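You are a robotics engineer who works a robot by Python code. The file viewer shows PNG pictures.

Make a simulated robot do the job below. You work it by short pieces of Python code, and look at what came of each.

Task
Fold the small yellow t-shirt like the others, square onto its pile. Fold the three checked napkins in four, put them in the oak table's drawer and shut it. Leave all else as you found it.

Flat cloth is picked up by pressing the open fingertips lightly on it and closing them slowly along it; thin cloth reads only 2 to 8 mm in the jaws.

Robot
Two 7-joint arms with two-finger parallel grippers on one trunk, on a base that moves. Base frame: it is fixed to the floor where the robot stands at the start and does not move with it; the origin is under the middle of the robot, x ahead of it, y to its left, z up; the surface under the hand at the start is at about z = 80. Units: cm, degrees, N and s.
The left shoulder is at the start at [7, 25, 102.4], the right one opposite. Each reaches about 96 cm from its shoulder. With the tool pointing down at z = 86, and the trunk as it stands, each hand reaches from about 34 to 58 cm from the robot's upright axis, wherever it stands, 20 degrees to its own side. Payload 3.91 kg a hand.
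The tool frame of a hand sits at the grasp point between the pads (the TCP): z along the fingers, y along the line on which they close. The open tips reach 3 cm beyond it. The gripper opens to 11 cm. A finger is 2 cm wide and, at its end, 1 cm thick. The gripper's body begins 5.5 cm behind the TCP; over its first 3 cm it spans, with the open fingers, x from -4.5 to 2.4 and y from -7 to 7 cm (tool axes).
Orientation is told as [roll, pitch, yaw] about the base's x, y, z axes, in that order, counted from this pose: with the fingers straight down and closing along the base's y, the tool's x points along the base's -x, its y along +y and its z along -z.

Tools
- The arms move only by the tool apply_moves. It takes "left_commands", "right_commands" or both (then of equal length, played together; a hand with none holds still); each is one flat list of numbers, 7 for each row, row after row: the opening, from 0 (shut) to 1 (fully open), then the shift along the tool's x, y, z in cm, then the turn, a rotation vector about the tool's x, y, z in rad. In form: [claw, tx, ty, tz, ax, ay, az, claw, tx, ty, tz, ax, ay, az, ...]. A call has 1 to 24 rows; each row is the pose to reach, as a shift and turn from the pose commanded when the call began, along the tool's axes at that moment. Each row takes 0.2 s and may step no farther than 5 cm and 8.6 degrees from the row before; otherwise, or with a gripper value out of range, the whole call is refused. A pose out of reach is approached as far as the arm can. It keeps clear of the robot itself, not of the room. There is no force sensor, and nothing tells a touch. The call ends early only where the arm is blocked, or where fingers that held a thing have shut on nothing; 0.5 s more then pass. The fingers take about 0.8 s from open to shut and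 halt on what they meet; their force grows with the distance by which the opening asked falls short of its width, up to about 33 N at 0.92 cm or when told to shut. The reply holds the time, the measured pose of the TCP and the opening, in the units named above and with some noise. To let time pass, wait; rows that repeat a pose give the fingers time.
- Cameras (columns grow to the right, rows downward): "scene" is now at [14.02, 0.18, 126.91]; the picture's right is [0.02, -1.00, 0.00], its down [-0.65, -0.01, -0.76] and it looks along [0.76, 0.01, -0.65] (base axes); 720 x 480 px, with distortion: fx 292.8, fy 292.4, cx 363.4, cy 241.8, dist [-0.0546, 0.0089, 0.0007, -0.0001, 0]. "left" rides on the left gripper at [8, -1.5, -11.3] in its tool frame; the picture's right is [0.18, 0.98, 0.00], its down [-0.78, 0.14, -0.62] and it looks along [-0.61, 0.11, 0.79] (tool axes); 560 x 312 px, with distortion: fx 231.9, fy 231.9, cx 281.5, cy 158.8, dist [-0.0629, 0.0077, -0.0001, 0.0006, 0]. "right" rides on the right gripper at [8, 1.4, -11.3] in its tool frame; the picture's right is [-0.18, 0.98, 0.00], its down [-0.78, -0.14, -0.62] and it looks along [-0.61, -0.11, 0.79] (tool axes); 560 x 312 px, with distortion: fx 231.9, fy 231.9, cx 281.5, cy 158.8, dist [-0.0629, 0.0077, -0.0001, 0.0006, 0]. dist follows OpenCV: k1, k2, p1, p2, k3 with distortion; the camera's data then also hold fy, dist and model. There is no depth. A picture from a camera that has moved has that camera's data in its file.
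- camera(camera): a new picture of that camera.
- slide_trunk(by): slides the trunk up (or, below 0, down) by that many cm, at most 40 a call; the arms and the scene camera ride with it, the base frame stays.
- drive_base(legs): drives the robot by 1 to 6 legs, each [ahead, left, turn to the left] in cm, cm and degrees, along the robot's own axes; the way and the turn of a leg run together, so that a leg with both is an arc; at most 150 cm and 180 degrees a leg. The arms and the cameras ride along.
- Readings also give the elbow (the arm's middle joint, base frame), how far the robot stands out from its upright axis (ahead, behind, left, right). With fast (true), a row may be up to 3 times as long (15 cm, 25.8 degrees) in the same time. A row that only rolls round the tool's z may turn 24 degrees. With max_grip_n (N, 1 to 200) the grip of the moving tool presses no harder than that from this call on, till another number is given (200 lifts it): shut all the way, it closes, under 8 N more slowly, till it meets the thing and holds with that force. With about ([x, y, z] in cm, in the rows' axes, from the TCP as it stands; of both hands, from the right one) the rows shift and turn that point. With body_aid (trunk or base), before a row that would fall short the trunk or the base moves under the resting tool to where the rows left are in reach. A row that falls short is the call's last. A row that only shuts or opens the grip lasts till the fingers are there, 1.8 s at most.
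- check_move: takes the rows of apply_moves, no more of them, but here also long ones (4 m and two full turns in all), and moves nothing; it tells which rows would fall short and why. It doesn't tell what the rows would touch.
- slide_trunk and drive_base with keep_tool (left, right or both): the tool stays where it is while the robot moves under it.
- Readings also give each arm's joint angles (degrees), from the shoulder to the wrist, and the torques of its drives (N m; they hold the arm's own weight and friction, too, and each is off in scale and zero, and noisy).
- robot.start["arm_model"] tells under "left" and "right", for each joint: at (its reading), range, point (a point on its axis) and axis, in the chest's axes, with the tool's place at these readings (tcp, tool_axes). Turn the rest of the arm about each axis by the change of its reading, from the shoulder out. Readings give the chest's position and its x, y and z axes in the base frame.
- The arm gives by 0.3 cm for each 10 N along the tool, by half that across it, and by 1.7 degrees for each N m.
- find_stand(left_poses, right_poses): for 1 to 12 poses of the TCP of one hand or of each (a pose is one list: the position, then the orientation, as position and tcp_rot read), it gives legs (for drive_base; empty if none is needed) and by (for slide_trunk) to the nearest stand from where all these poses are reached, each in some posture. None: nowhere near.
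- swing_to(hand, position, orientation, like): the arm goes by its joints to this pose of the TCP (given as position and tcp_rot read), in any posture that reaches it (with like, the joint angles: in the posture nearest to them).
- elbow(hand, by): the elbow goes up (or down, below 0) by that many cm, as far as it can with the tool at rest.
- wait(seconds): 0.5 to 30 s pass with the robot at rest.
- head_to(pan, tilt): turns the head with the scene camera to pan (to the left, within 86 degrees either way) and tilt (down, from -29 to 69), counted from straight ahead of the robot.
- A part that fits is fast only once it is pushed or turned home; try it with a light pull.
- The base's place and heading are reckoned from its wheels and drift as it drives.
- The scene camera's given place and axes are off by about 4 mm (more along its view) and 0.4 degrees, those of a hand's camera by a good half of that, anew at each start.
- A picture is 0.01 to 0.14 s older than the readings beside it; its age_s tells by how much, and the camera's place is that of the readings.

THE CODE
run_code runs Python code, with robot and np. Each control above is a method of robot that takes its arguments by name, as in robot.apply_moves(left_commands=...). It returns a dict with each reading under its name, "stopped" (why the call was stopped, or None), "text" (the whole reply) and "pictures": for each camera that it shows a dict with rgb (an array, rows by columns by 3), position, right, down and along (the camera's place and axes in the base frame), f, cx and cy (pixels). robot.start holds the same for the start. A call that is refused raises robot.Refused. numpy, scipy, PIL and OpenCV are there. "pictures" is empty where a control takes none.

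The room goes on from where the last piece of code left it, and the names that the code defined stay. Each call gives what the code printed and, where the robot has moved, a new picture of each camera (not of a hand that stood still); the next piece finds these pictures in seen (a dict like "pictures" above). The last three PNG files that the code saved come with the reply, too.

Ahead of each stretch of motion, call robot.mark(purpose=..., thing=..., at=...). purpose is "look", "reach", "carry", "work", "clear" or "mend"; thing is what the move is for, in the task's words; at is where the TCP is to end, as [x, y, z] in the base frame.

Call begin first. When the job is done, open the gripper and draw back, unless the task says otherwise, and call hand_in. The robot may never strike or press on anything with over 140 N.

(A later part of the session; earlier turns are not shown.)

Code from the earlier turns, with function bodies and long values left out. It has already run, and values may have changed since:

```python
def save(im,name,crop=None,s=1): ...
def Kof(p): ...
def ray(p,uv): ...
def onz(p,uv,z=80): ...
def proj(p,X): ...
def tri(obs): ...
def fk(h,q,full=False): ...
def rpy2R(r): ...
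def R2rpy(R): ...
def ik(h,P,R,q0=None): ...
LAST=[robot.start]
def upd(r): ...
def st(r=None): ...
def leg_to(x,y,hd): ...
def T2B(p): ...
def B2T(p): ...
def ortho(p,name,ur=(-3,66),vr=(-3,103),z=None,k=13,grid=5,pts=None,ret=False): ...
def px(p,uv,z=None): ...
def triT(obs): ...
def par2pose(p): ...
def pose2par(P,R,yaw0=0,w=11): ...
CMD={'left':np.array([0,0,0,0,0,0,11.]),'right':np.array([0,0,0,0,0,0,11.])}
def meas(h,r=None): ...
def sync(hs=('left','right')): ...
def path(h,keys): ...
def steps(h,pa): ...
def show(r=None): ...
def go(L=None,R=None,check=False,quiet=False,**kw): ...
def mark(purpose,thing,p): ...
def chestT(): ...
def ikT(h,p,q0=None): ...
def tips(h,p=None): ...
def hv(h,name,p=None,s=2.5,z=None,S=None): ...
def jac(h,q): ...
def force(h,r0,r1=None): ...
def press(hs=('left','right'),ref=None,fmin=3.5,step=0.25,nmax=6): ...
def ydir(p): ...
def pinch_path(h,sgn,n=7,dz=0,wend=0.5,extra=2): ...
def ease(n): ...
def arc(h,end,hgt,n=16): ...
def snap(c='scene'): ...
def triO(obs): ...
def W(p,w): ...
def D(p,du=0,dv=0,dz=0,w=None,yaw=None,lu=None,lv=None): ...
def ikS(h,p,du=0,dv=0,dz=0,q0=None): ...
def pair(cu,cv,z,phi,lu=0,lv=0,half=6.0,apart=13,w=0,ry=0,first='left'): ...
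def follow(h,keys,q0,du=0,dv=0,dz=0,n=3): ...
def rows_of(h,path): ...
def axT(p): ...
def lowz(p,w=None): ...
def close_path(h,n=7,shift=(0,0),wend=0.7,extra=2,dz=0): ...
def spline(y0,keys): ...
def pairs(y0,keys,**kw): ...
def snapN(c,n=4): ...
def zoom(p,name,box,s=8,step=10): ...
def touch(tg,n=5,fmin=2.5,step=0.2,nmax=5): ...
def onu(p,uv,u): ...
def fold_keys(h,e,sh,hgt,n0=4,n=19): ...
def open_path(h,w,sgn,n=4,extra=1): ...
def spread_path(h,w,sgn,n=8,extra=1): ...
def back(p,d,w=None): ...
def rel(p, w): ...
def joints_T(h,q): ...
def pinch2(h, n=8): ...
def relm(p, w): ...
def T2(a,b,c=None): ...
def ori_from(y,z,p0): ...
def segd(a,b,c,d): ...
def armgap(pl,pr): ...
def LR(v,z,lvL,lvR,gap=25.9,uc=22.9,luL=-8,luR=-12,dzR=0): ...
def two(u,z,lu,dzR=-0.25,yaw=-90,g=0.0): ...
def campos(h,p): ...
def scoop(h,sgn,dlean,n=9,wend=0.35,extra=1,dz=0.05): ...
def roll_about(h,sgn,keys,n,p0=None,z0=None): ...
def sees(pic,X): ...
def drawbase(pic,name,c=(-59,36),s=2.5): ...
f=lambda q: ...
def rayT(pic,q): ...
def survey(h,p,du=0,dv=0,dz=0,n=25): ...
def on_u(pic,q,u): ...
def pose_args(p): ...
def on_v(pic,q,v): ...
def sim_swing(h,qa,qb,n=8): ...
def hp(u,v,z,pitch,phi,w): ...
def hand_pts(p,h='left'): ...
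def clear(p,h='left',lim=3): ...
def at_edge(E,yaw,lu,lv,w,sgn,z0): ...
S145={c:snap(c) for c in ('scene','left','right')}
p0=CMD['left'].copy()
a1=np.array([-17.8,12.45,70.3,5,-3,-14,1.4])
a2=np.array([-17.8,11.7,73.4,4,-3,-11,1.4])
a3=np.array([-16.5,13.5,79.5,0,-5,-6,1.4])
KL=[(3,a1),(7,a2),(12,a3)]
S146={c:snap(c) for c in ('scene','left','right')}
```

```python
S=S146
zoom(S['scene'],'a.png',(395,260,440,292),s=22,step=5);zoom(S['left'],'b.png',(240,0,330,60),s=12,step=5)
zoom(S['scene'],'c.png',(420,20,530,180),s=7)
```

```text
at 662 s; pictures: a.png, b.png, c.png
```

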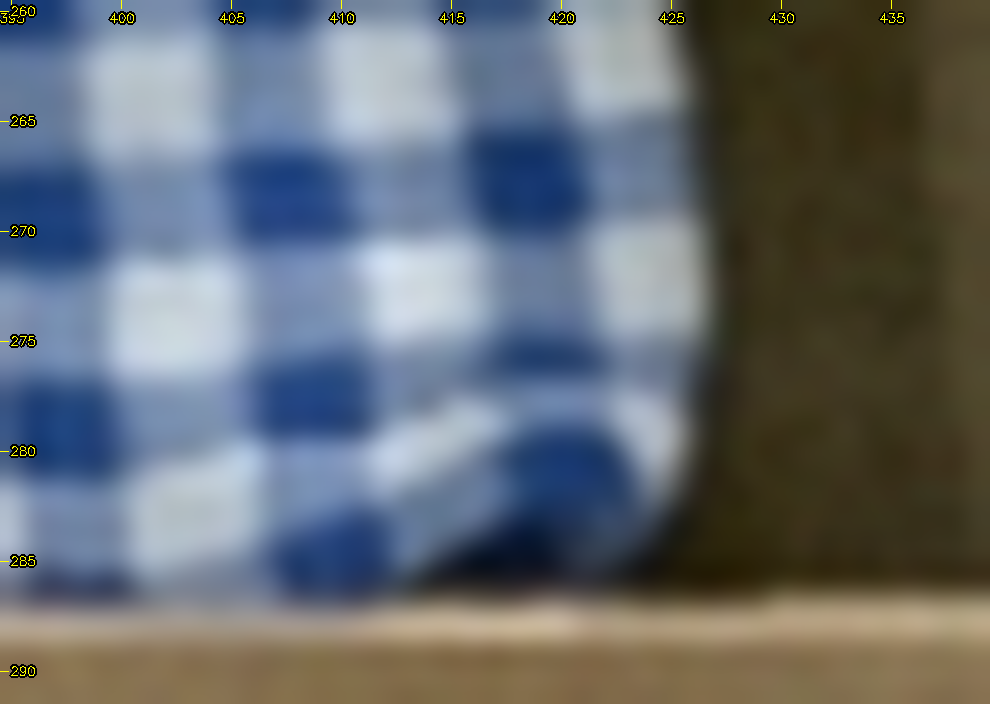

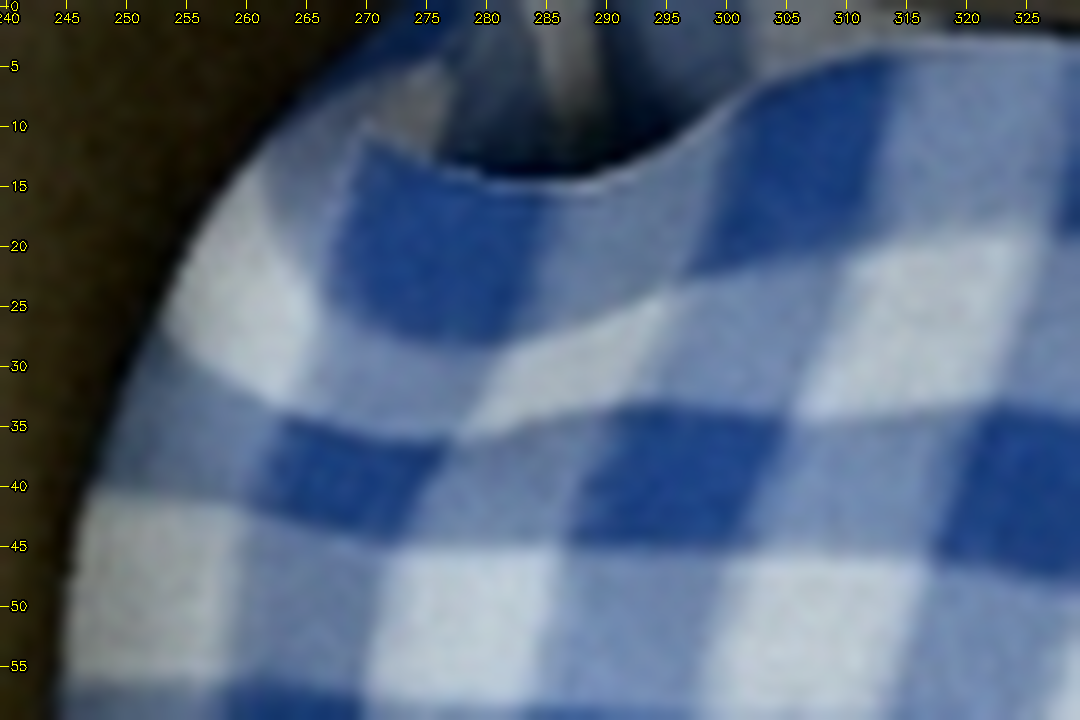

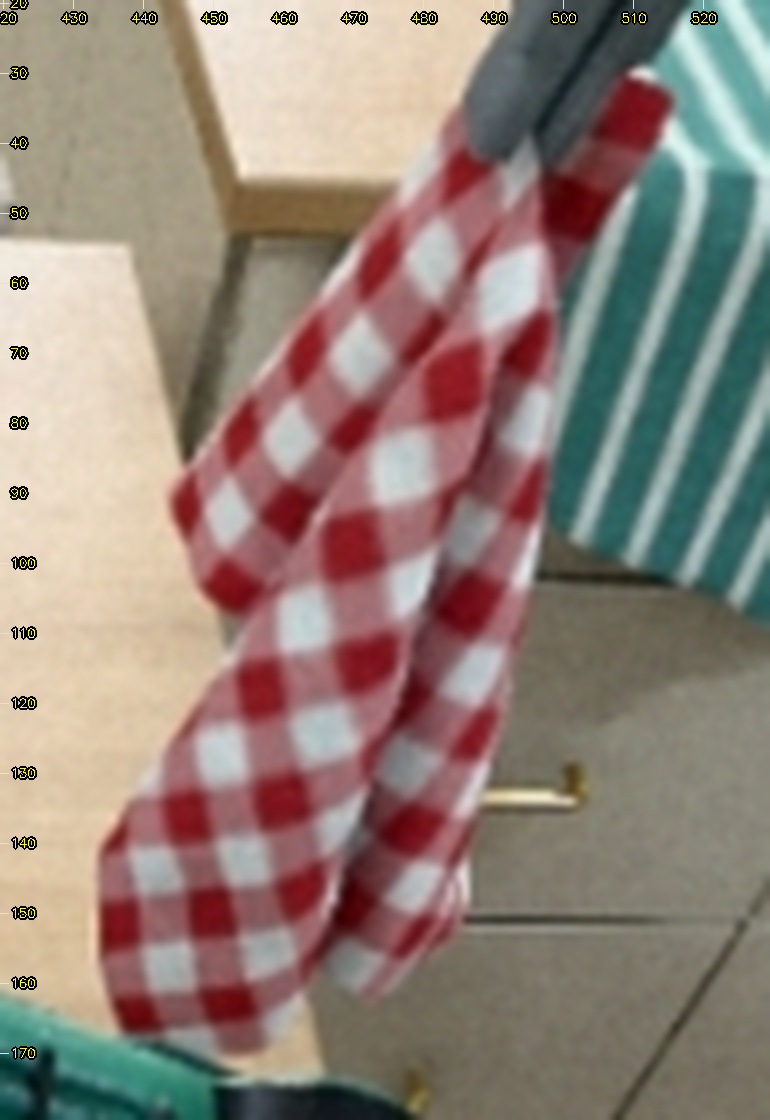

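```python
print(triT([(S['scene'],(417.5,282.7)),(S['left'],(284.5,15))]),triT([(S['scene'],(416.3,270.3)),(S['left'],(270.5,58))]))
qR=[70,40,-80,40,-90,60,60]
for du in (0,5,10):
    print('du',du)
    for h,p in (('right',[29,10,113,-177,-22,7,0]),('right',[29,22,97,-177,-22,19,0]),('right',[29,38,81.4,-177,-22,30,0]),('right',[29,38,81.4,-177,-30,25,0]),('right',[29,10,81.4,-177,-22,-30,0]),('left',[29,38,81.4,-177,-22,30,0]),('left',[29,20,81.4,-177,-22,-30,0]),('left',[29,45,110,-177,-22,0,0]),('right',[26,15,97,-90,-15,0,0])):
        print(h,p,ikS(h,np.array(p,float),du=du))
m=robot.start['arm_model']['right'];J=joints_T('right',LAST[0]['right_joint angles']);print(J)
```

```text
(array([-21.56,  13.65,  71.61]), array([0.16, 0.16])) (array([-17.18,  13.27,  69.25]), array([0.08, 0.08]))
du 0
right [29, 10, 113, -177, -22, 7, 0] (array([ 100.,   10.,  -87.,   37., -104.,   84.,   24.]), 0.0)
right [29, 22, 97, -177, -22, 19, 0] (array([  88.,  -17.,  -96.,    8., -112.,   76.,   25.]), 0.1)
right [29, 38, 81.4, -177, -22, 30, 0] (array([  74.,  -21.,  -90.,   19., -138.,   73.,   45.]), 10.3)
right [29, 38, 81.4, -177, -30, 25, 0] (array([  73.,  -21.,  -90.,   19., -142.,   67.,   49.]), 7.7)
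right [29, 10, 81.4, -177, -22, -30, 0] (array([ 69.,  16., -68.,  30., -85.,  54.,  -2.]), 0.0)
left [29, 38, 81.4, -177, -22, 30, 0] (array([  86.,    6., -145.,   30.,   -1.,   39.,  -10.]), 0.0)
left [29, 20, 81.4, -177, -22, -30, 0] (array([  74.,  -21.,  -90.,   16.,   42.,  -73., -131.]), 8.6)
left [29, 45, 110, -177, -22, 0, 0] (array([ 100.,   14.,  -92.,   42.,   86.,  -77., -149.]), 0.0)
right [26, 15, 97, -90, -15, 0, 0] (array([  89.,   11.,  -89.,   44., -100.,   77.,  -56.]), 0.0)
du 5
right [29, 10, 113, -177, -22, 7, 0] (array([ 100.,   19.,  -87.,   58., -104.,   88.,   35.]), 0.0)
right [29, 22, 97, -177, -22, 19, 0] (array([  90.,    0.,  -97.,   46., -114.,   84.,   45.]), 0.0)
right [29, 38, 81.4, -177, -22, 30, 0] (array([  73.,  -21.,  -90.,   23., -139.,   79.,   48.]), 7.1)
right [29, 38, 81.4, -177, -30, 25, 0] (array([  72.,  -21.,  -90.,   24., -143.,   73.,   52.]), 4.5)
right [29, 10, 81.4, -177, -22, -30, 0] (array([ 66.,  27., -72.,  53., -89.,  51.,  12.]), 0.0)
left [29, 38, 81.4, -177, -22, 30, 0] (array([  94.,   13., -144.,   53.,   -6.,   26.,   -7.]), 0.0)
left [29, 20, 81.4, -177, -22, -30, 0] (array([  73.,  -21.,  -90.,   20.,   41.,  -78., -128.]), 5.2)
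left [29, 45, 110, -177, -22, 0, 0] (array([ 101.,   23.,  -94.,   61.,   85.,  -78., -138.]), 0.0)
right [26, 15, 97, -90, -15, 0, 0] (array([  89.,   19.,  -91.,   62., -101.,   78.,  -45.]), 0.0)
du 10
right [29, 10, 113, -177, -22, 7, 0] (array([ 100.,   25.,  -86.,   72., -104.,   91.,   43.]), 0.0)
right [29, 22, 97, -177, -22, 19, 0] (array([  91.,    7.,  -97.,   63., -115.,   88.,   55.]), 0.0)
right [29, 38, 81.4, -177, -22, 30, 0] (array([  72.,  -21.,  -90.,   28., -140.,   85.,   52.]), 4.2)
right [29, 38, 81.4, -177, -30, 25, 0] (array([  71.,  -21.,  -90.,   29., -145.,   80.,   56.]), 1.6)
right [29, 10, 81.4, -177, -22, -30, 0] (array([ 64.,  35., -76.,  69., -92.,  48.,  22.]), 0.0)
left [29, 38, 81.4, -177, -22, 30, 0] (array([  70.,   30.,  -86.,   69.,   88.,  -42., -144.]), 0.0)
left [29, 20, 81.4, -177, -22, -30, 0] (array([  72.,  -21.,  -90.,   25.,   41.,  -84., -125.]), 2.1)
left [29, 45, 110, -177, -22, 0, 0] (array([ 103.,   29.,  -95.,   75.,   85.,  -79., -130.]), 0.0)
right [26, 15, 97, -90, -15, 0, 0] (array([  90.,   25.,  -92.,   76., -102.,   79.,  -37.]), 0.0)
[[-51.4   9.8 119.3]
 [-51.4   2.2 119.3]
 [-43.2  -6.4 120.5]
 [-22.8 -25.3 124.1]
 [-15.4 -16.7 128. ]
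 [ -3.2   4.1 135.4]
 [ -1.5   4.5 130.2]
 [  2.7   5.7 117.4]]
at 662 s; pictures: none, as the robot has not moved
```

```python
KL=[(5,[-19.3,13.6,73.2,0,1,-2,1.0]),(10,[-21.0,13.3,69.4,0,4,0,1.0])]
print([clear(p,lim=1.5) for p in path('left',KL)]);go(KL,None,check=True)
q=None
for p in ([9,22,114,135,-17,-5,0],[10,35,111,91,-15,-5,0],[10,30,103,91,-14,-12,0],[10,18,94,91,-12,-22,0],[10,8,89,91,-10,-28,0],[20,14,97,91,-15,-8,0],[25,16,97,91,-20,-8,0],[6,18,81.3,91,-40,-5,0]):
    q,e=ikT('right',np.array(p,float),q0=q);print(p,q,e)
q=None
for p in ([-12,28,88,-30,-5,3,3],[5,48,98,-80,-8,15,3.5],[10,24,86,-90,0,5,3.5],[10,24,80.1,-90,0,3,3.5],[25,34,97,-90,-20,8,0],[6,36,81.3,-90,-40,5,0]):
    q,e=ikT('left',np.array(p,float),q0=q);print(p,q,e)
```

```text
[{}, {}, {}, {}, {}, {}, {}, {}, {'fing-floor': 1.1}, {'body-front': 1.5, 'fing-floor': 0.8}]
{'left': array([1.8, 1.9])} every row is in reach
[9, 22, 114, 135, -17, -5, 0] [ 98.  23. -79.  86. -96.  93. 108.] 0.0
[10, 35, 111, 91, -15, -5, 0] [ 96.   5. -79.  71. -99.  92. 154.] 0.0
[10, 30, 103, 91, -14, -12, 0] [  87.   16.  -79.   82. -102.   83.  154.] 0.0
[10, 18, 94, 91, -12, -22, 0] [ 75.  34. -76.  89. -99.  70. 142.] 0.0
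[10, 8, 89, 91, -10, -28, 0] [ 67.  44. -72.  86. -90.  65. 125.] 0.0
[20, 14, 97, 91, -15, -8, 0] [  84.   24.  -80.   67. -103.   78.  132.] 0.0
[25, 16, 97, 91, -20, -8, 0] [  84.   18.  -80.   56. -105.   73.  128.] 0.0
[6, 18, 81.3, 91, -40, -5, 0] [  59.   33.  -84.  105. -156.   70.  168.] 0.0
[-12, 28, 88, -30, -5, 3, 3] [  88.   22. -103.  115.   77.  -76.   65.] 0.0
[5, 48, 98, -80, -8, 15, 3.5] [ 90.  48. -90.  98.  93. -73. -30.] 0.0
[10, 24, 86, -90, 0, 5, 3.5] [ 83.   7. -96.  63.  90. -76. -34.] 0.0
[10, 24, 80.1, -90, 0, 3, 3.5] [ 79.   4. -99.  58.  87. -73. -36.] 0.0
[25, 34, 97, -90, -20, 8, 0] [ 90.  13. -94.  53.  85. -67. -48.] 0.0
[6, 36, 81.3, -90, -40, 5, 0] [ 68.  33. -95. 105.  27. -67.  -3.] 0.0
at 662 s; pictures: scene
```

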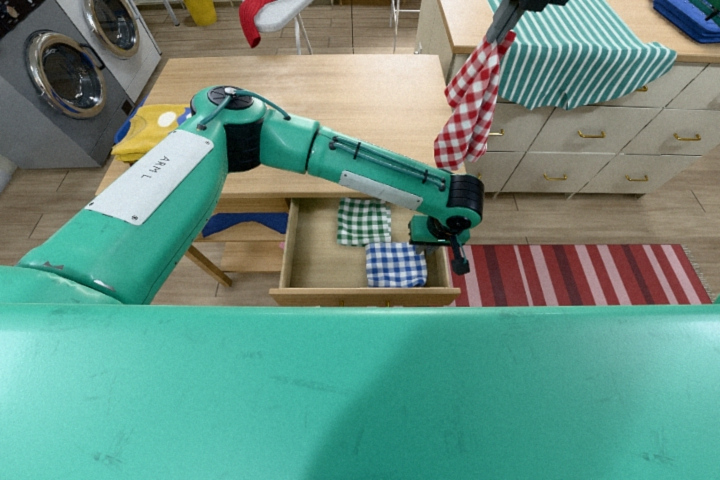

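```python
mark('work','blue checked napkin',KL[-1][1])
KL=[(5,[-19.3,13.6,73.2,0,1,-2,1.0]),(10,[-21.0,13.3,69.4,0,4,0,1.0]),(11,[-21.1,13.25,69.35,0,4,0,1.0]),(15,[-19.5,14,75,0,1,0,1.0]),(20,[-15,23,84,-12,-4,3,2])]
print([clear(p,lim=1.2) for p in path('left',KL)])
go(KL,None,quiet=True)
S147={c:snap(c) for c in ('scene','left')}
KL=[(7,[-7,40,92,-48,-6,15,3]),(18,[8,54,94,-90,-5,28,3.5])]
KR=[(3,CMD['right']),(11,[8,19,114.5,135,-17,-5,0]),(20,[10,32,112,91,-15,-5,0])]
PL,PR=path('left',KL),path('right',KR)
print([clear(p,lim=4) for p in PL[::3]],[armgap(PL[min(i,17)],PR[i])[0][0] for i in range(0,20,3)])
go(KL,KR,check=True)
mark('mend','red checked napkin',KR[-1][1])
go(KL,KR)
S148={c:snap(c) for c in ('scene','left','right')}
zoom(S148['scene'],'a.png',(280,20,450,300),s=4);hv('left','b.png',S=S148);hv('right','c.png',S=S148)
```

```text
[{}, {}, {}, {}, {}, {}, {}, {}, {'fing-floor': 1.1}, {'fing-floor': 0.8}, {'fing-floor': 0.8}, {}, {}, {}, {}, {}, {}, {}, {}, {}]
[{}, {}, {}, {}, {}, {}] [np.float64(29.1), np.float64(34.2), np.float64(34.8), np.float64(34.8), np.float64(34.2), np.float64(31.5), np.float64(27.9)]
{'left': array([4. , 7.2]), 'right': array([2.3, 7.6])} every row is in reach
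stopped: None t 671.8
l meas [  8.08  54.18  93.95 -89.88  -5.03  27.93   3.3 ] cmd [  8.   54.   94.  -90.   -5.   28.    3.5] 
   q [85.5, 53.0, -93.0, 86.6, 109.7, -64.3, -62.3] tq [23.81, -0.19, 10.55, -0.29, 0.13, 0.73, 0.01]
r meas [ 10.02  32.17 112.03  91.05 -15.18  -5.03   0.16] cmd [ 10.  32. 112.  91. -15.  -5.   0.] 
   q [96.5, 9.7, -79.1, 76.0, -98.8, 92.2, 154.6] tq [37.51, 1.13, 11.87, 0.77, -0.29, -0.31, 0.27]
at 672 s; pictures: scene, right, left, a.png, b.png, c.png
```

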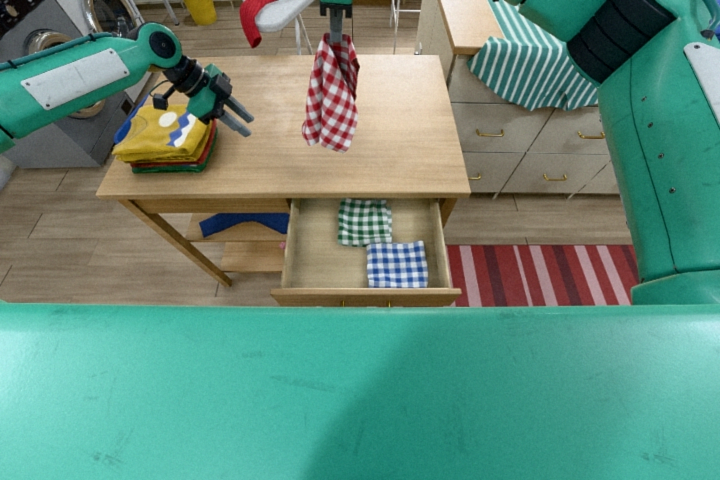

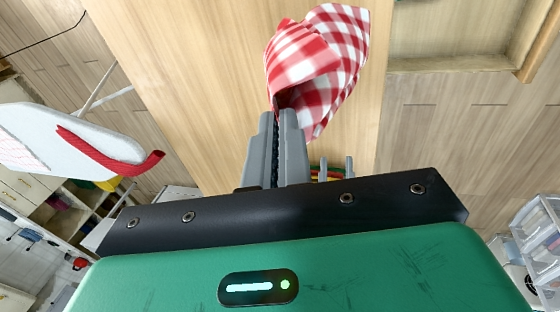

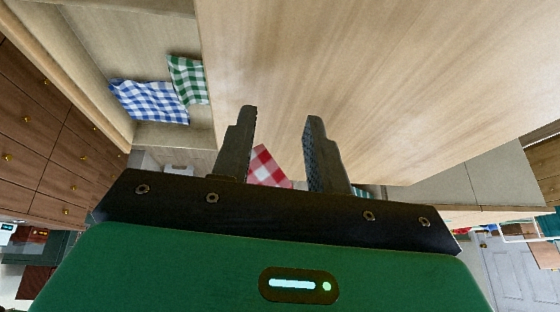

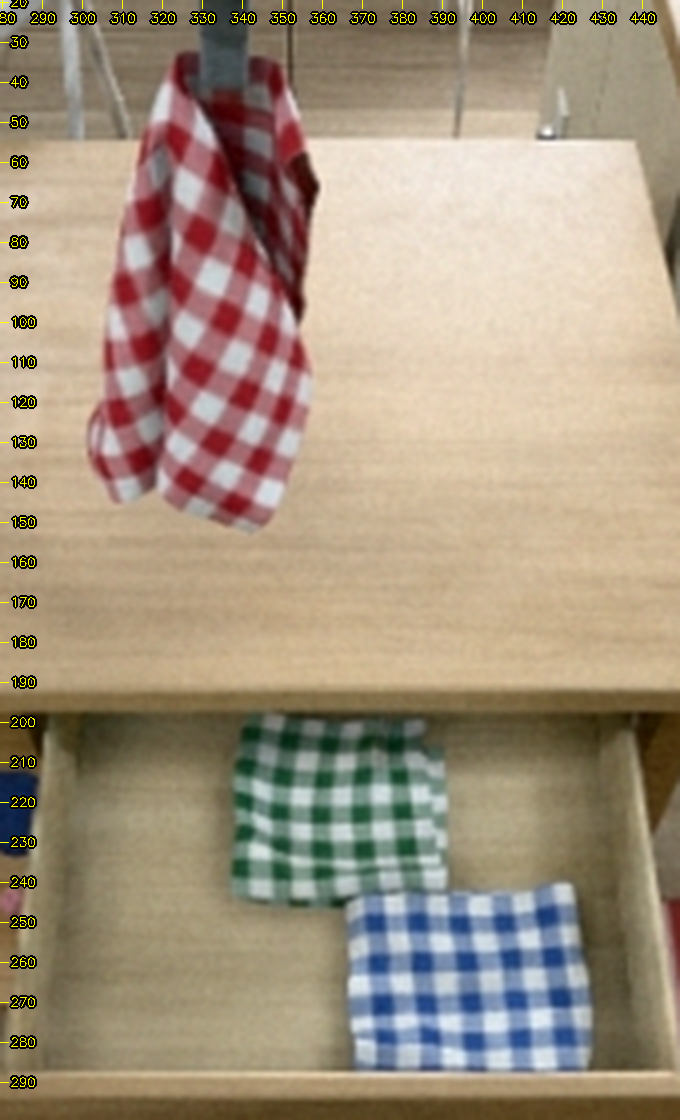

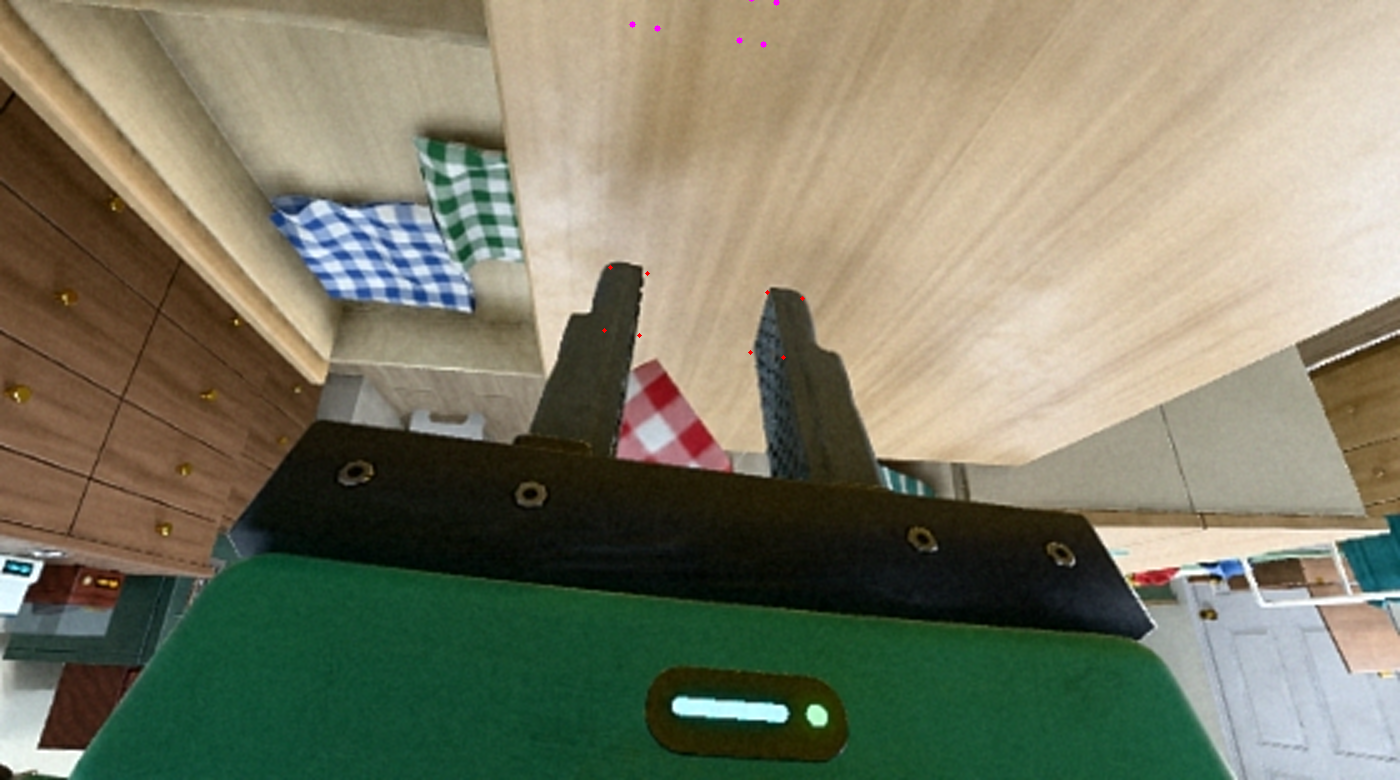

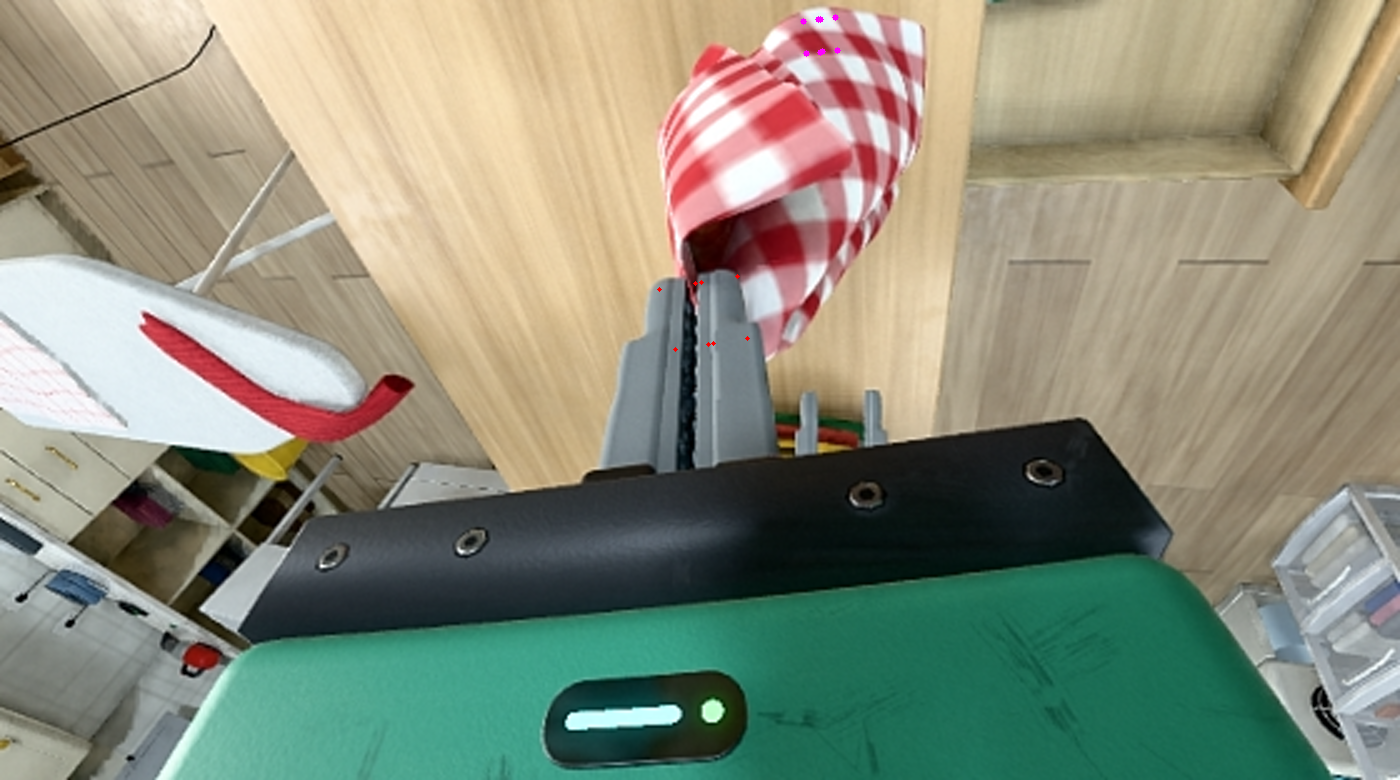

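```python
KR=[(5,[6.5,36.5,109.5,93,-12,-5,0]),(9,[8.5,34,104,97,-12,-8,0]),(14,[14,27,97,110,-13,-13,0]),(19,[20,18.5,91.5,125,-15,-18,0]),(24,[24,13,88,134,-16,-20,0])]
print([armgap(CMD['left'],p)[0][0] for p in path('right',KR)[::3]])
go(None,KR,check=True)
mark('mend','red checked napkin',KR[-1][1])
go(None,KR)
S149={c:snap(c) for c in ('scene','left','right')}
zoom(S149['scene'],'a.png',(310,70,450,190),s=8);hv('left','b.png',S=S149);hv('right','c.png',S=S149)
```

```text
[np.float64(28.0), np.float64(24.0), np.float64(22.5), np.float64(22.7), np.float64(26.2), np.float64(31.6), np.float64(34.8), np.float64(34.8)]
{'right': array([2.5, 3.4])} every row is in reach
stopped: None t 677.8
l meas [  8.08  54.15  93.97 -89.88  -5.03  27.93   3.3 ] cmd [  8.   54.   94.  -90.   -5.   28.    3.5] 
   q [85.5, 53.0, -92.9, 86.6, 109.8, -64.3, -62.4] tq [24.39, -0.68, 10.55, -0.52, 0.27, 0.66, 0.09]
r meas [ 24.01  13.14  88.03 134.08 -15.93 -19.88   0.19] cmd [ 24.  13.  88. 134. -16. -20.   0.] 
   q [74.9, 23.1, -77.8, 54.8, -95.1, 63.0, 73.9] tq [40.11, 0.9, 9.87, 2.29, 0.07, -0.5, 0.27]
at 678 s; pictures: scene, right, a.png, b.png, c.png
```

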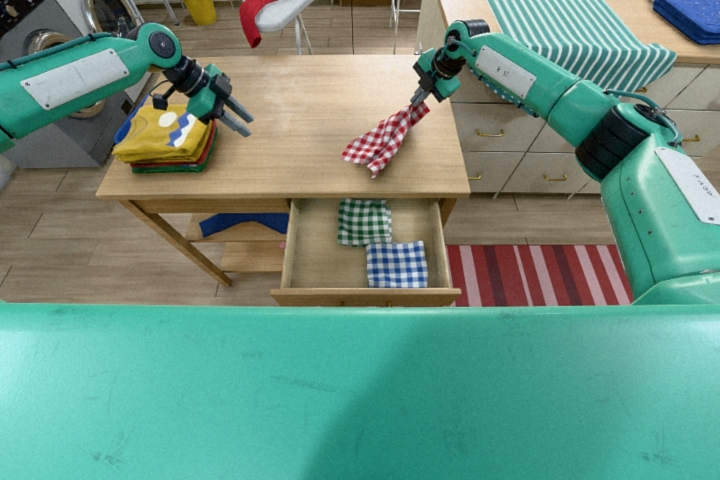

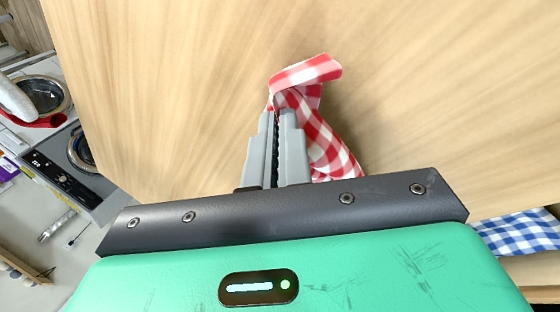

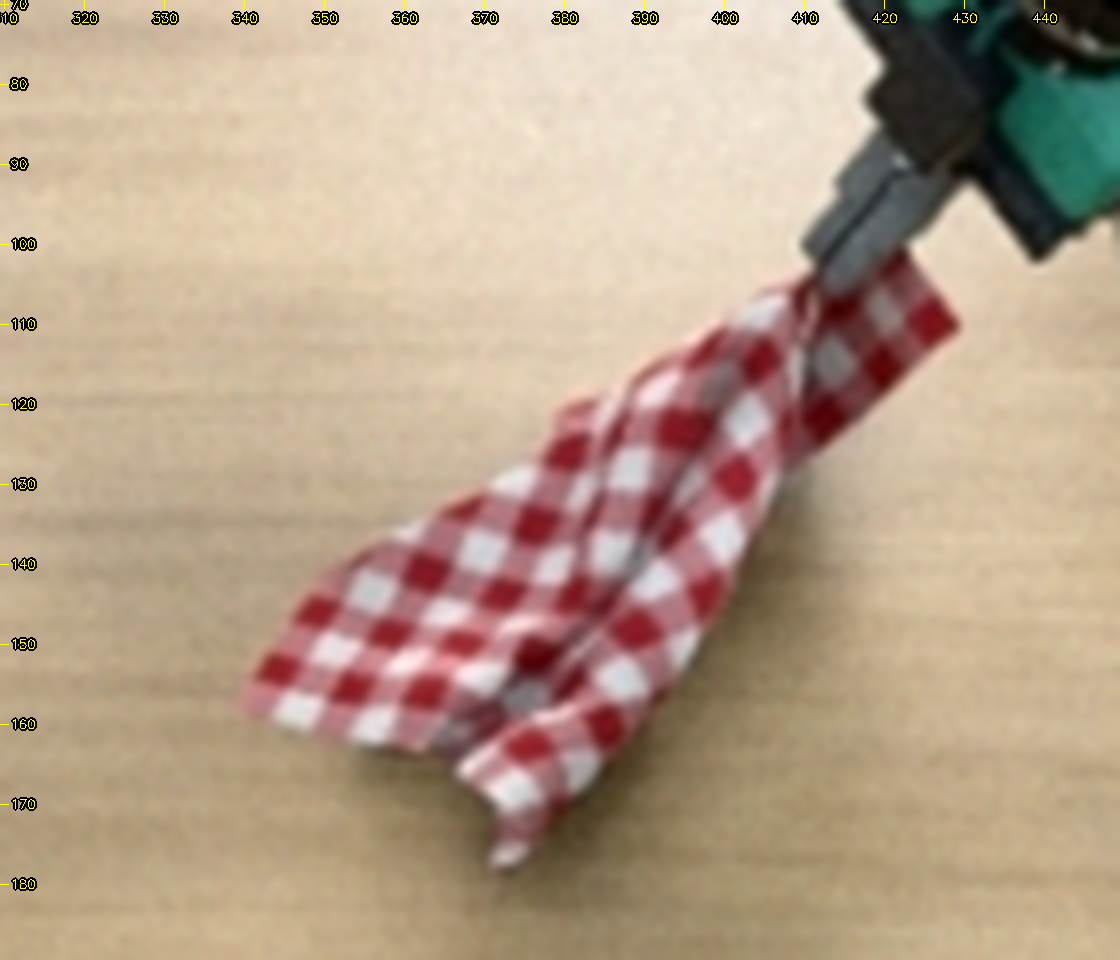

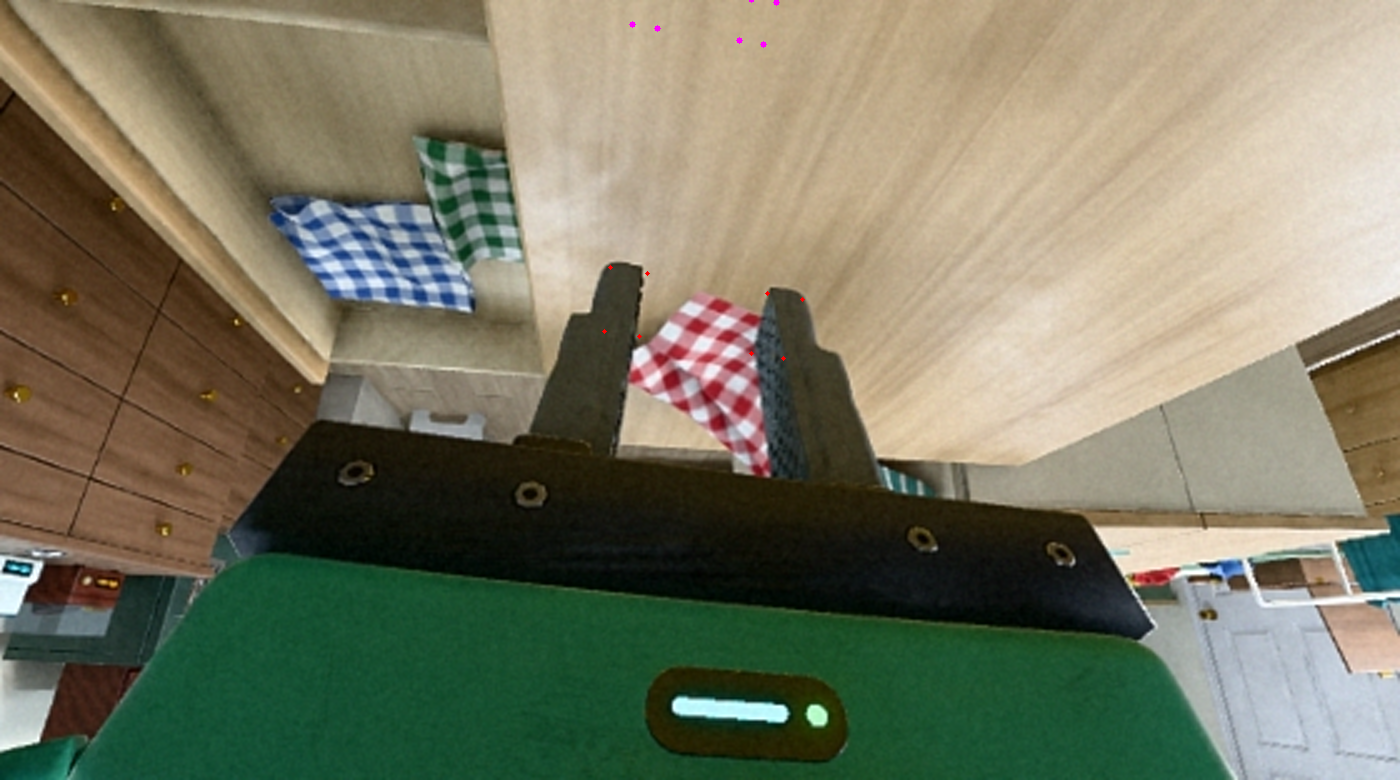

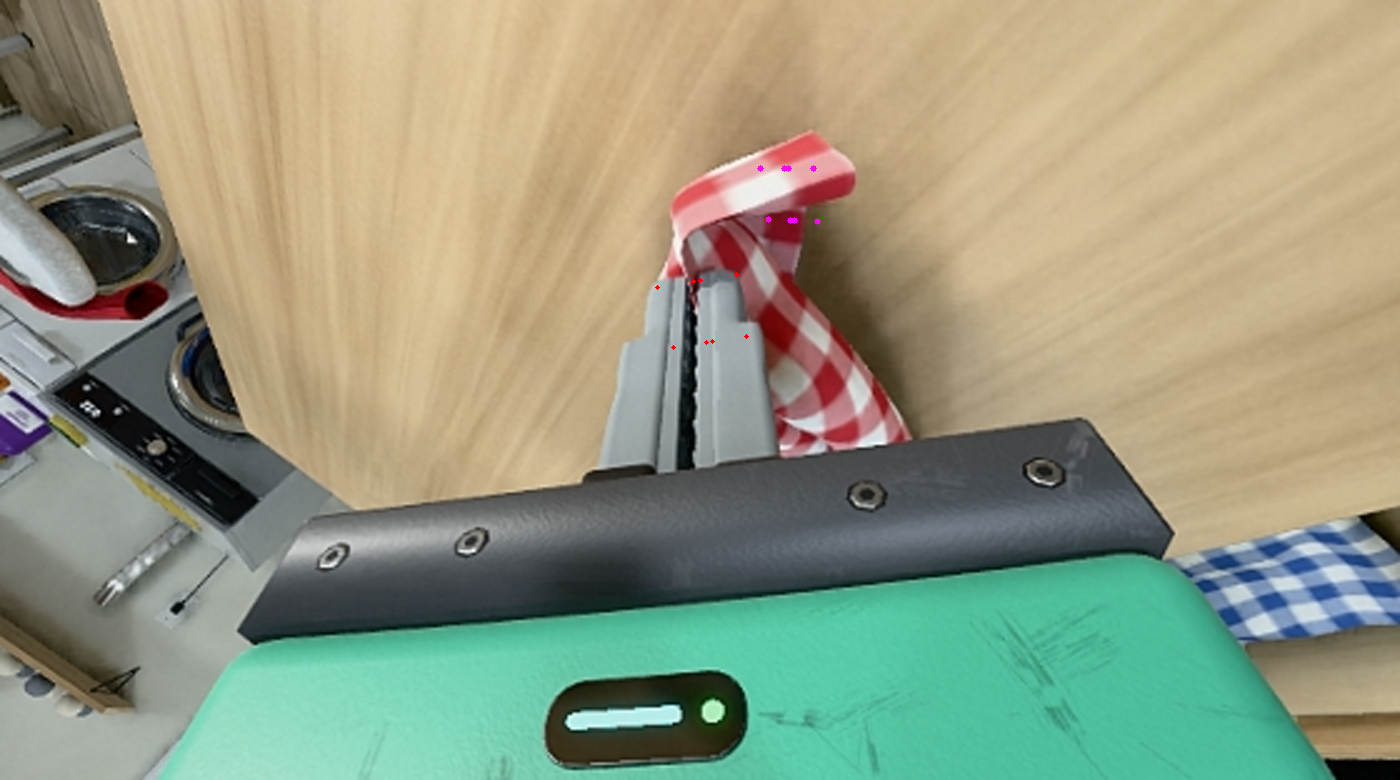

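```python
for q in ((339,158),(372,177),(365,163),(375,156)): print(px(S149['scene'],q,80.8).round(1))
hL=np.array([11.5,26.5,87,-42,-3,3,3.0])
KL=[(7,[10,39,92,-66,-5,15,3.2]),(15,hL)]
print([armgap(p,CMD['right'])[0] for p in path('left',KL)[::4]],armgap(hL,CMD['right'])[0]);go(KL,None,check=True)
mark('mend','red checked napkin',D(hL,dz=-6.8))
go(KL,None)
S150={c:snap(c) for c in ('scene','left','right')}
hv('left','b.png',S=S150);ortho(S150['left'],'o.png',ur=(0,26),vr=(12,38),z=80.8,k=36,grid=2)
```

```text
[11.7 34.1 80.8]
[ 4.9 25.1 80.8]
[ 9.9 26.9 80.8]
[12.5 24.1 80.8]
[(np.float64(34.9), 0, 0), (np.float64(34.5), 7, 7), (np.float64(26.0), 7, 7), (np.float64(19.5), 7, 7)] (np.float64(18.4), 7, 7)
{'left': array([3. , 5.1])} every row is in reach
stopped: None t 681.9
l meas [ 11.58  26.64  86.99 -42.13  -2.91   2.9    2.98] cmd [ 11.5  26.5  87.  -42.   -3.    3.    3. ] 
   q [89.3, 8.3, -106.9, 65.2, 95.6, -70.2, 14.2] tq [30.97, -0.55, 9.12, -0.78, -0.12, 0.35, -0.07]
r meas [ 24.01  13.02  88.03 134.08 -15.93 -19.88   0.19] cmd [ 24.  13.  88. 134. -16. -20.   0.] 
   q [75.4, 23.3, -78.9, 55.0, -94.3, 62.6, 74.1] tq [39.62, 1.82, 9.92, 2.63, -0.05, -0.65, 0.25]
at 682 s; pictures: scene, left, b.png, o.png
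```

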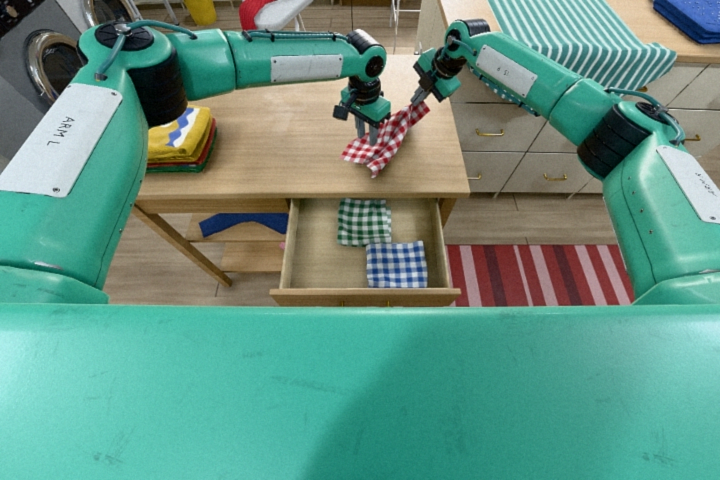

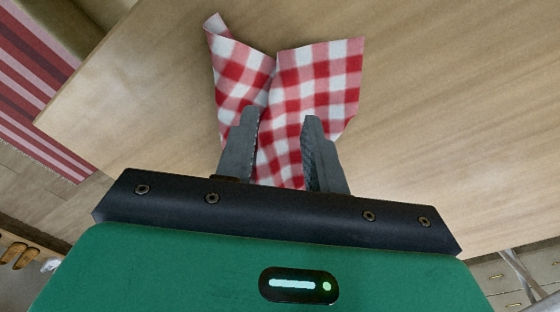

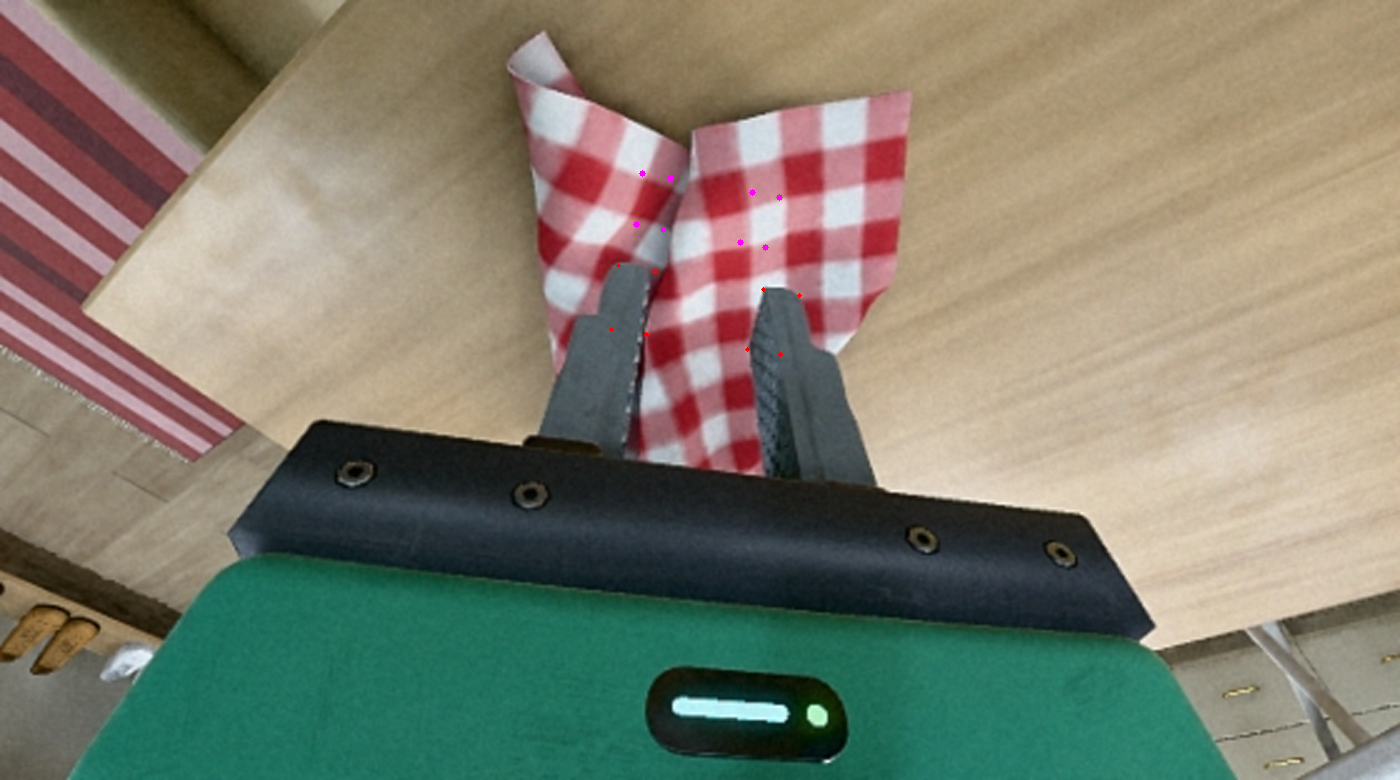

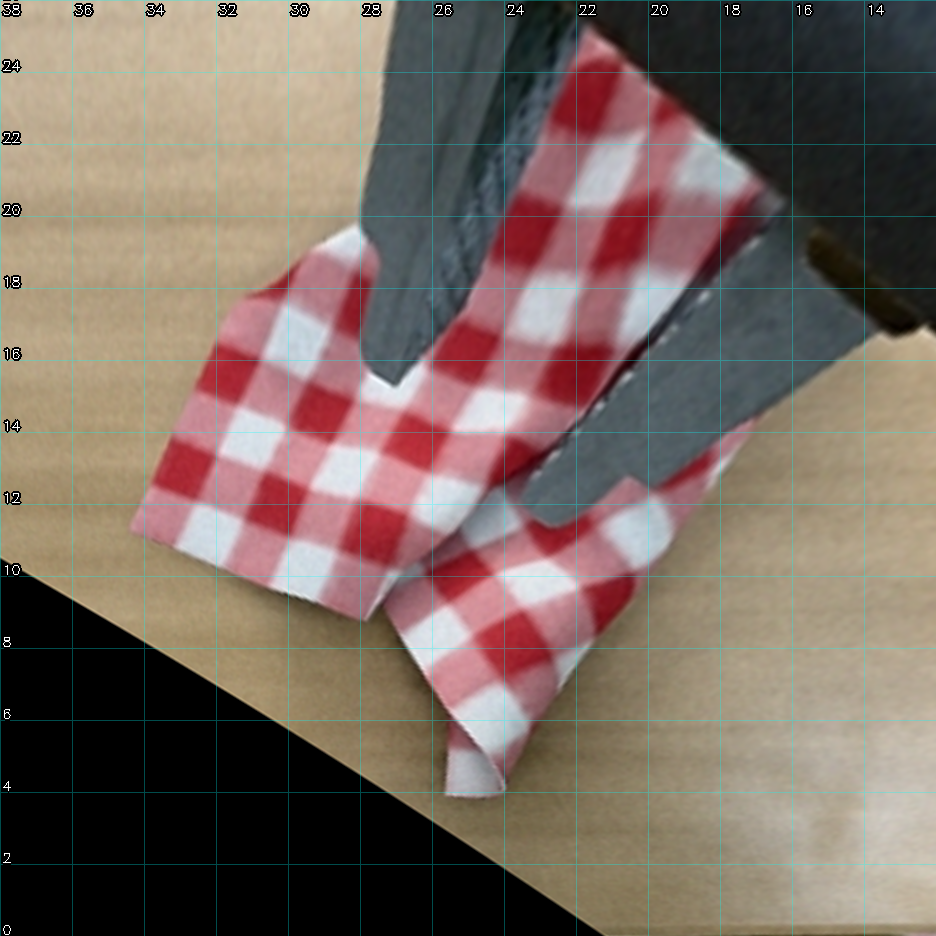

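```python
S=S150
print('C',triT([(S149['left'],f((697,293))),(S['left'],f((911,91)))]),px(S['left'],f((911,91)),80.4))
print('fold',triT([(S149['scene'],(362,163.3)),(S['left'],f((693,130)))]))
print('D',triT([(S149['scene'],(371,177)),(S['left'],f((545,31)))]))
g=np.array([11.9,33.0,80.15,-38,0,0,0.3])
q=None
for p in (g,[17,37,80.15,-52,0,0,0.3],[23,39.5,80.15,-68,-4,0,0.3],[24,39.5,80.15,-70,-8,0,0.3]):
    q,e=ikT('left',np.array(p,float),q0=q);print(q,e,lowz(p))
```

```text
C (array([11.42, 34.54, 79.96]), array([0.21, 0.21])) [11.48 34.47 80.4 ]
fold (array([ 8.54, 27.92, 82.02]), array([0.19, 0.19]))
D (array([ 4.04, 25.66, 81.68]), array([0.28, 0.28]))
[  85.   11. -109.   61.   95.  -69.   12.] 0.0 80.15
[  83.   10. -107.   48.   97.  -71.  -14.] 0.0 80.15
[  80.    3. -105.   26.   98.  -70.  -44.] 0.0 80.04949012736388
[  80.    4. -106.   30.   96.  -66.  -43.] 0.0 79.95200306968088
at 682 s; pictures: none, as the robot has not moved
```

```python
g=np.array([11.9,33.1,80.15,-38,0,0,0.3])
mark('mend','red checked napkin',[23,39,80.15,-68,-3,0,0.3])
ref=LAST[0]
go([(5,[11.8,31.8,83.6,-39,-1,1,1.0]),(8,D(g,dz=1.2))],None,quiet=True)
ref=touch({'left':g},n=3,fmin=2.5,step=0.12,nmax=4)
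S151={c:snap(c) for c in ('left',)}
hv('left','b.png',S=S151);show()
```

```text
left z 80.36 [0.31 1.22 6.18]
stopped: None t 685.0
l meas [ 11.96  33.29  80.36 -38.12  -0.24   0.19   0.29] cmd [ 11.9   33.1   80.15 -38.     0.     0.     0.3 ] 
   q [84.7, 11.9, -109.5, 62.3, 94.8, -68.9, 12.3] tq [27.09, -1.6, 7.03, -0.8, -0.05, 0.54, 0.06]
r meas [ 23.96  13.04  88.1  134.08 -15.93 -19.88   0.19] cmd [ 24.  13.  88. 134. -16. -20.   0.] 
   q [75.6, 23.3, -78.9, 55.1, -94.3, 62.8, 74.1] tq [39.2, 0.8, 9.72, 2.73, 0.07, -0.71, 0.11]
at 685 s; pictures: scene, left, b.png
```

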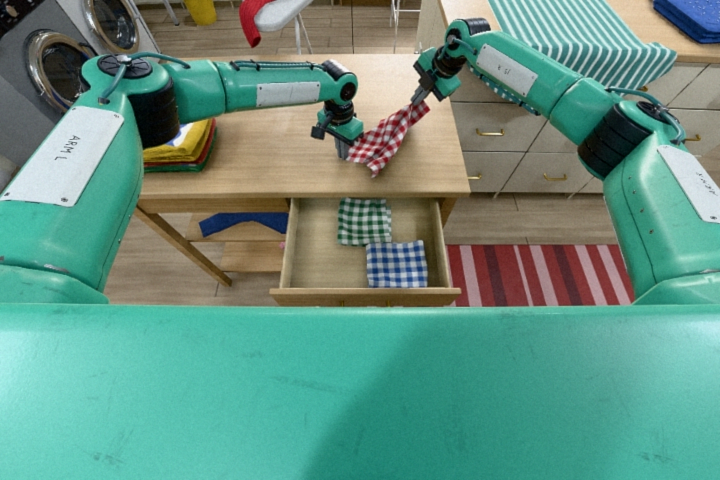

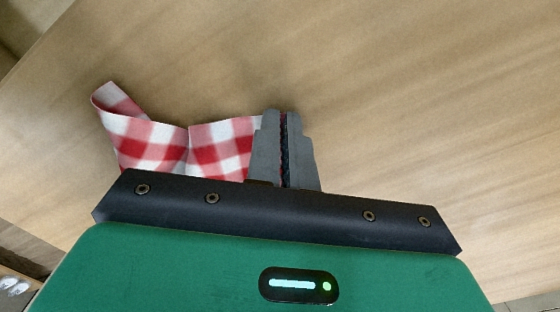

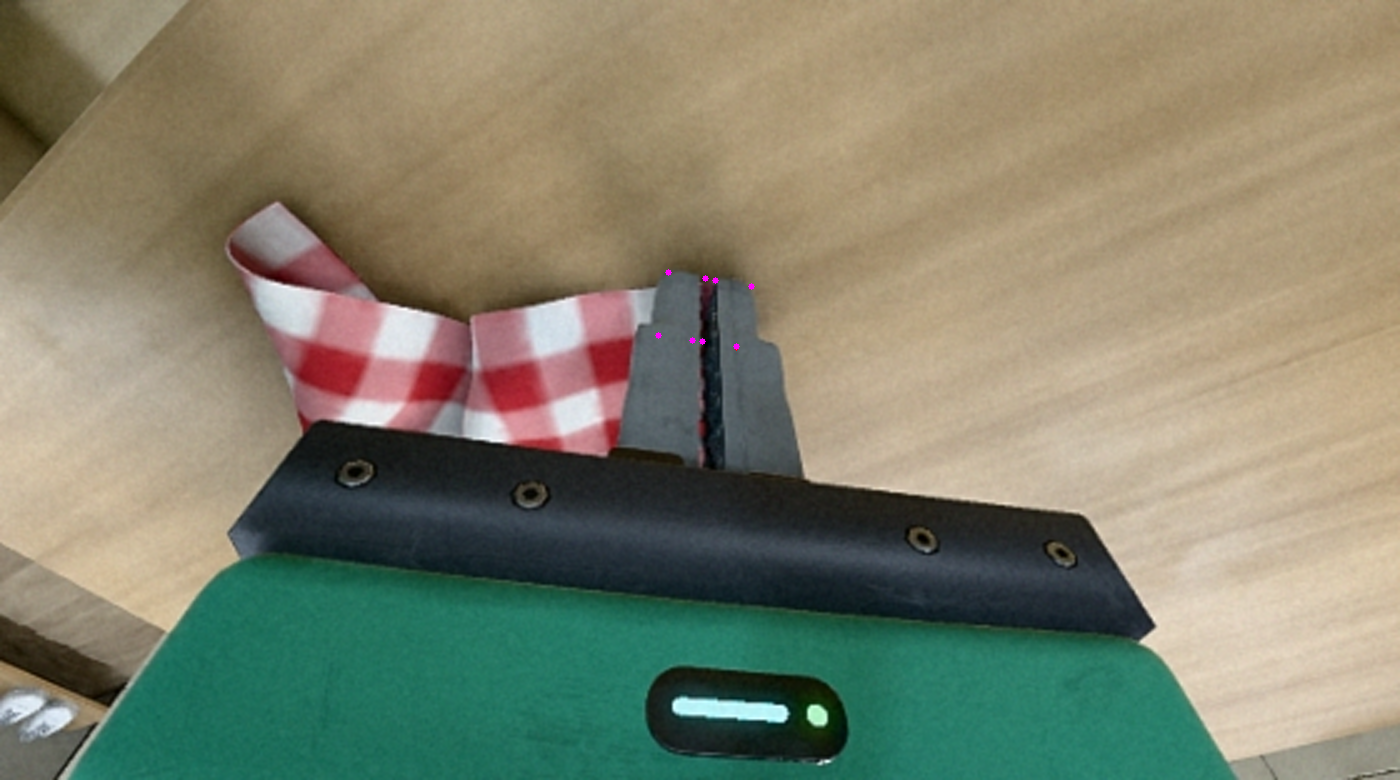

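```python
KL=[(7,[16.8,37.0,80.2,-50,0,0,0.3]),(15,[23,39,80.22,-66,-2,0,0.3])]
KR=[(15,[23,15.3,88,128,-16,-20,0])]
go(KL,KR);print(force('left',ref))
S152={c:snap(c) for c in ('scene','left','right')}
zoom(S152['scene'],'a.png',(300,70,440,190),s=8);hv('left','b.png',S=S152)
```

```text
stopped: None t 688.9
l meas [ 23.21  39.14  80.37 -65.81  -1.79   0.07   0.32] cmd [ 23.    39.    80.22 -66.    -2.     0.     0.3 ] 
   q [78.7, -1.7, -103.1, 17.6, 98.3, -73.5, -46.2] tq [30.04, -0.81, 2.38, -1.91, -0.55, 0.62, 0.12]
r meas [ 22.97  15.35  88.03 127.9  -16.2  -20.07   0.19] cmd [ 23.   15.3  88.  128.  -16.  -20.    0. ] 
   q [75.3, 22.8, -79.5, 58.1, -96.0, 62.0, 84.3] tq [39.3, 1.13, 10.22, 2.58, -0.01, -0.69, 0.31]
[-1.97 -2.22  4.24]
at 689 s; pictures: scene, right, left, a.png, b.png
```

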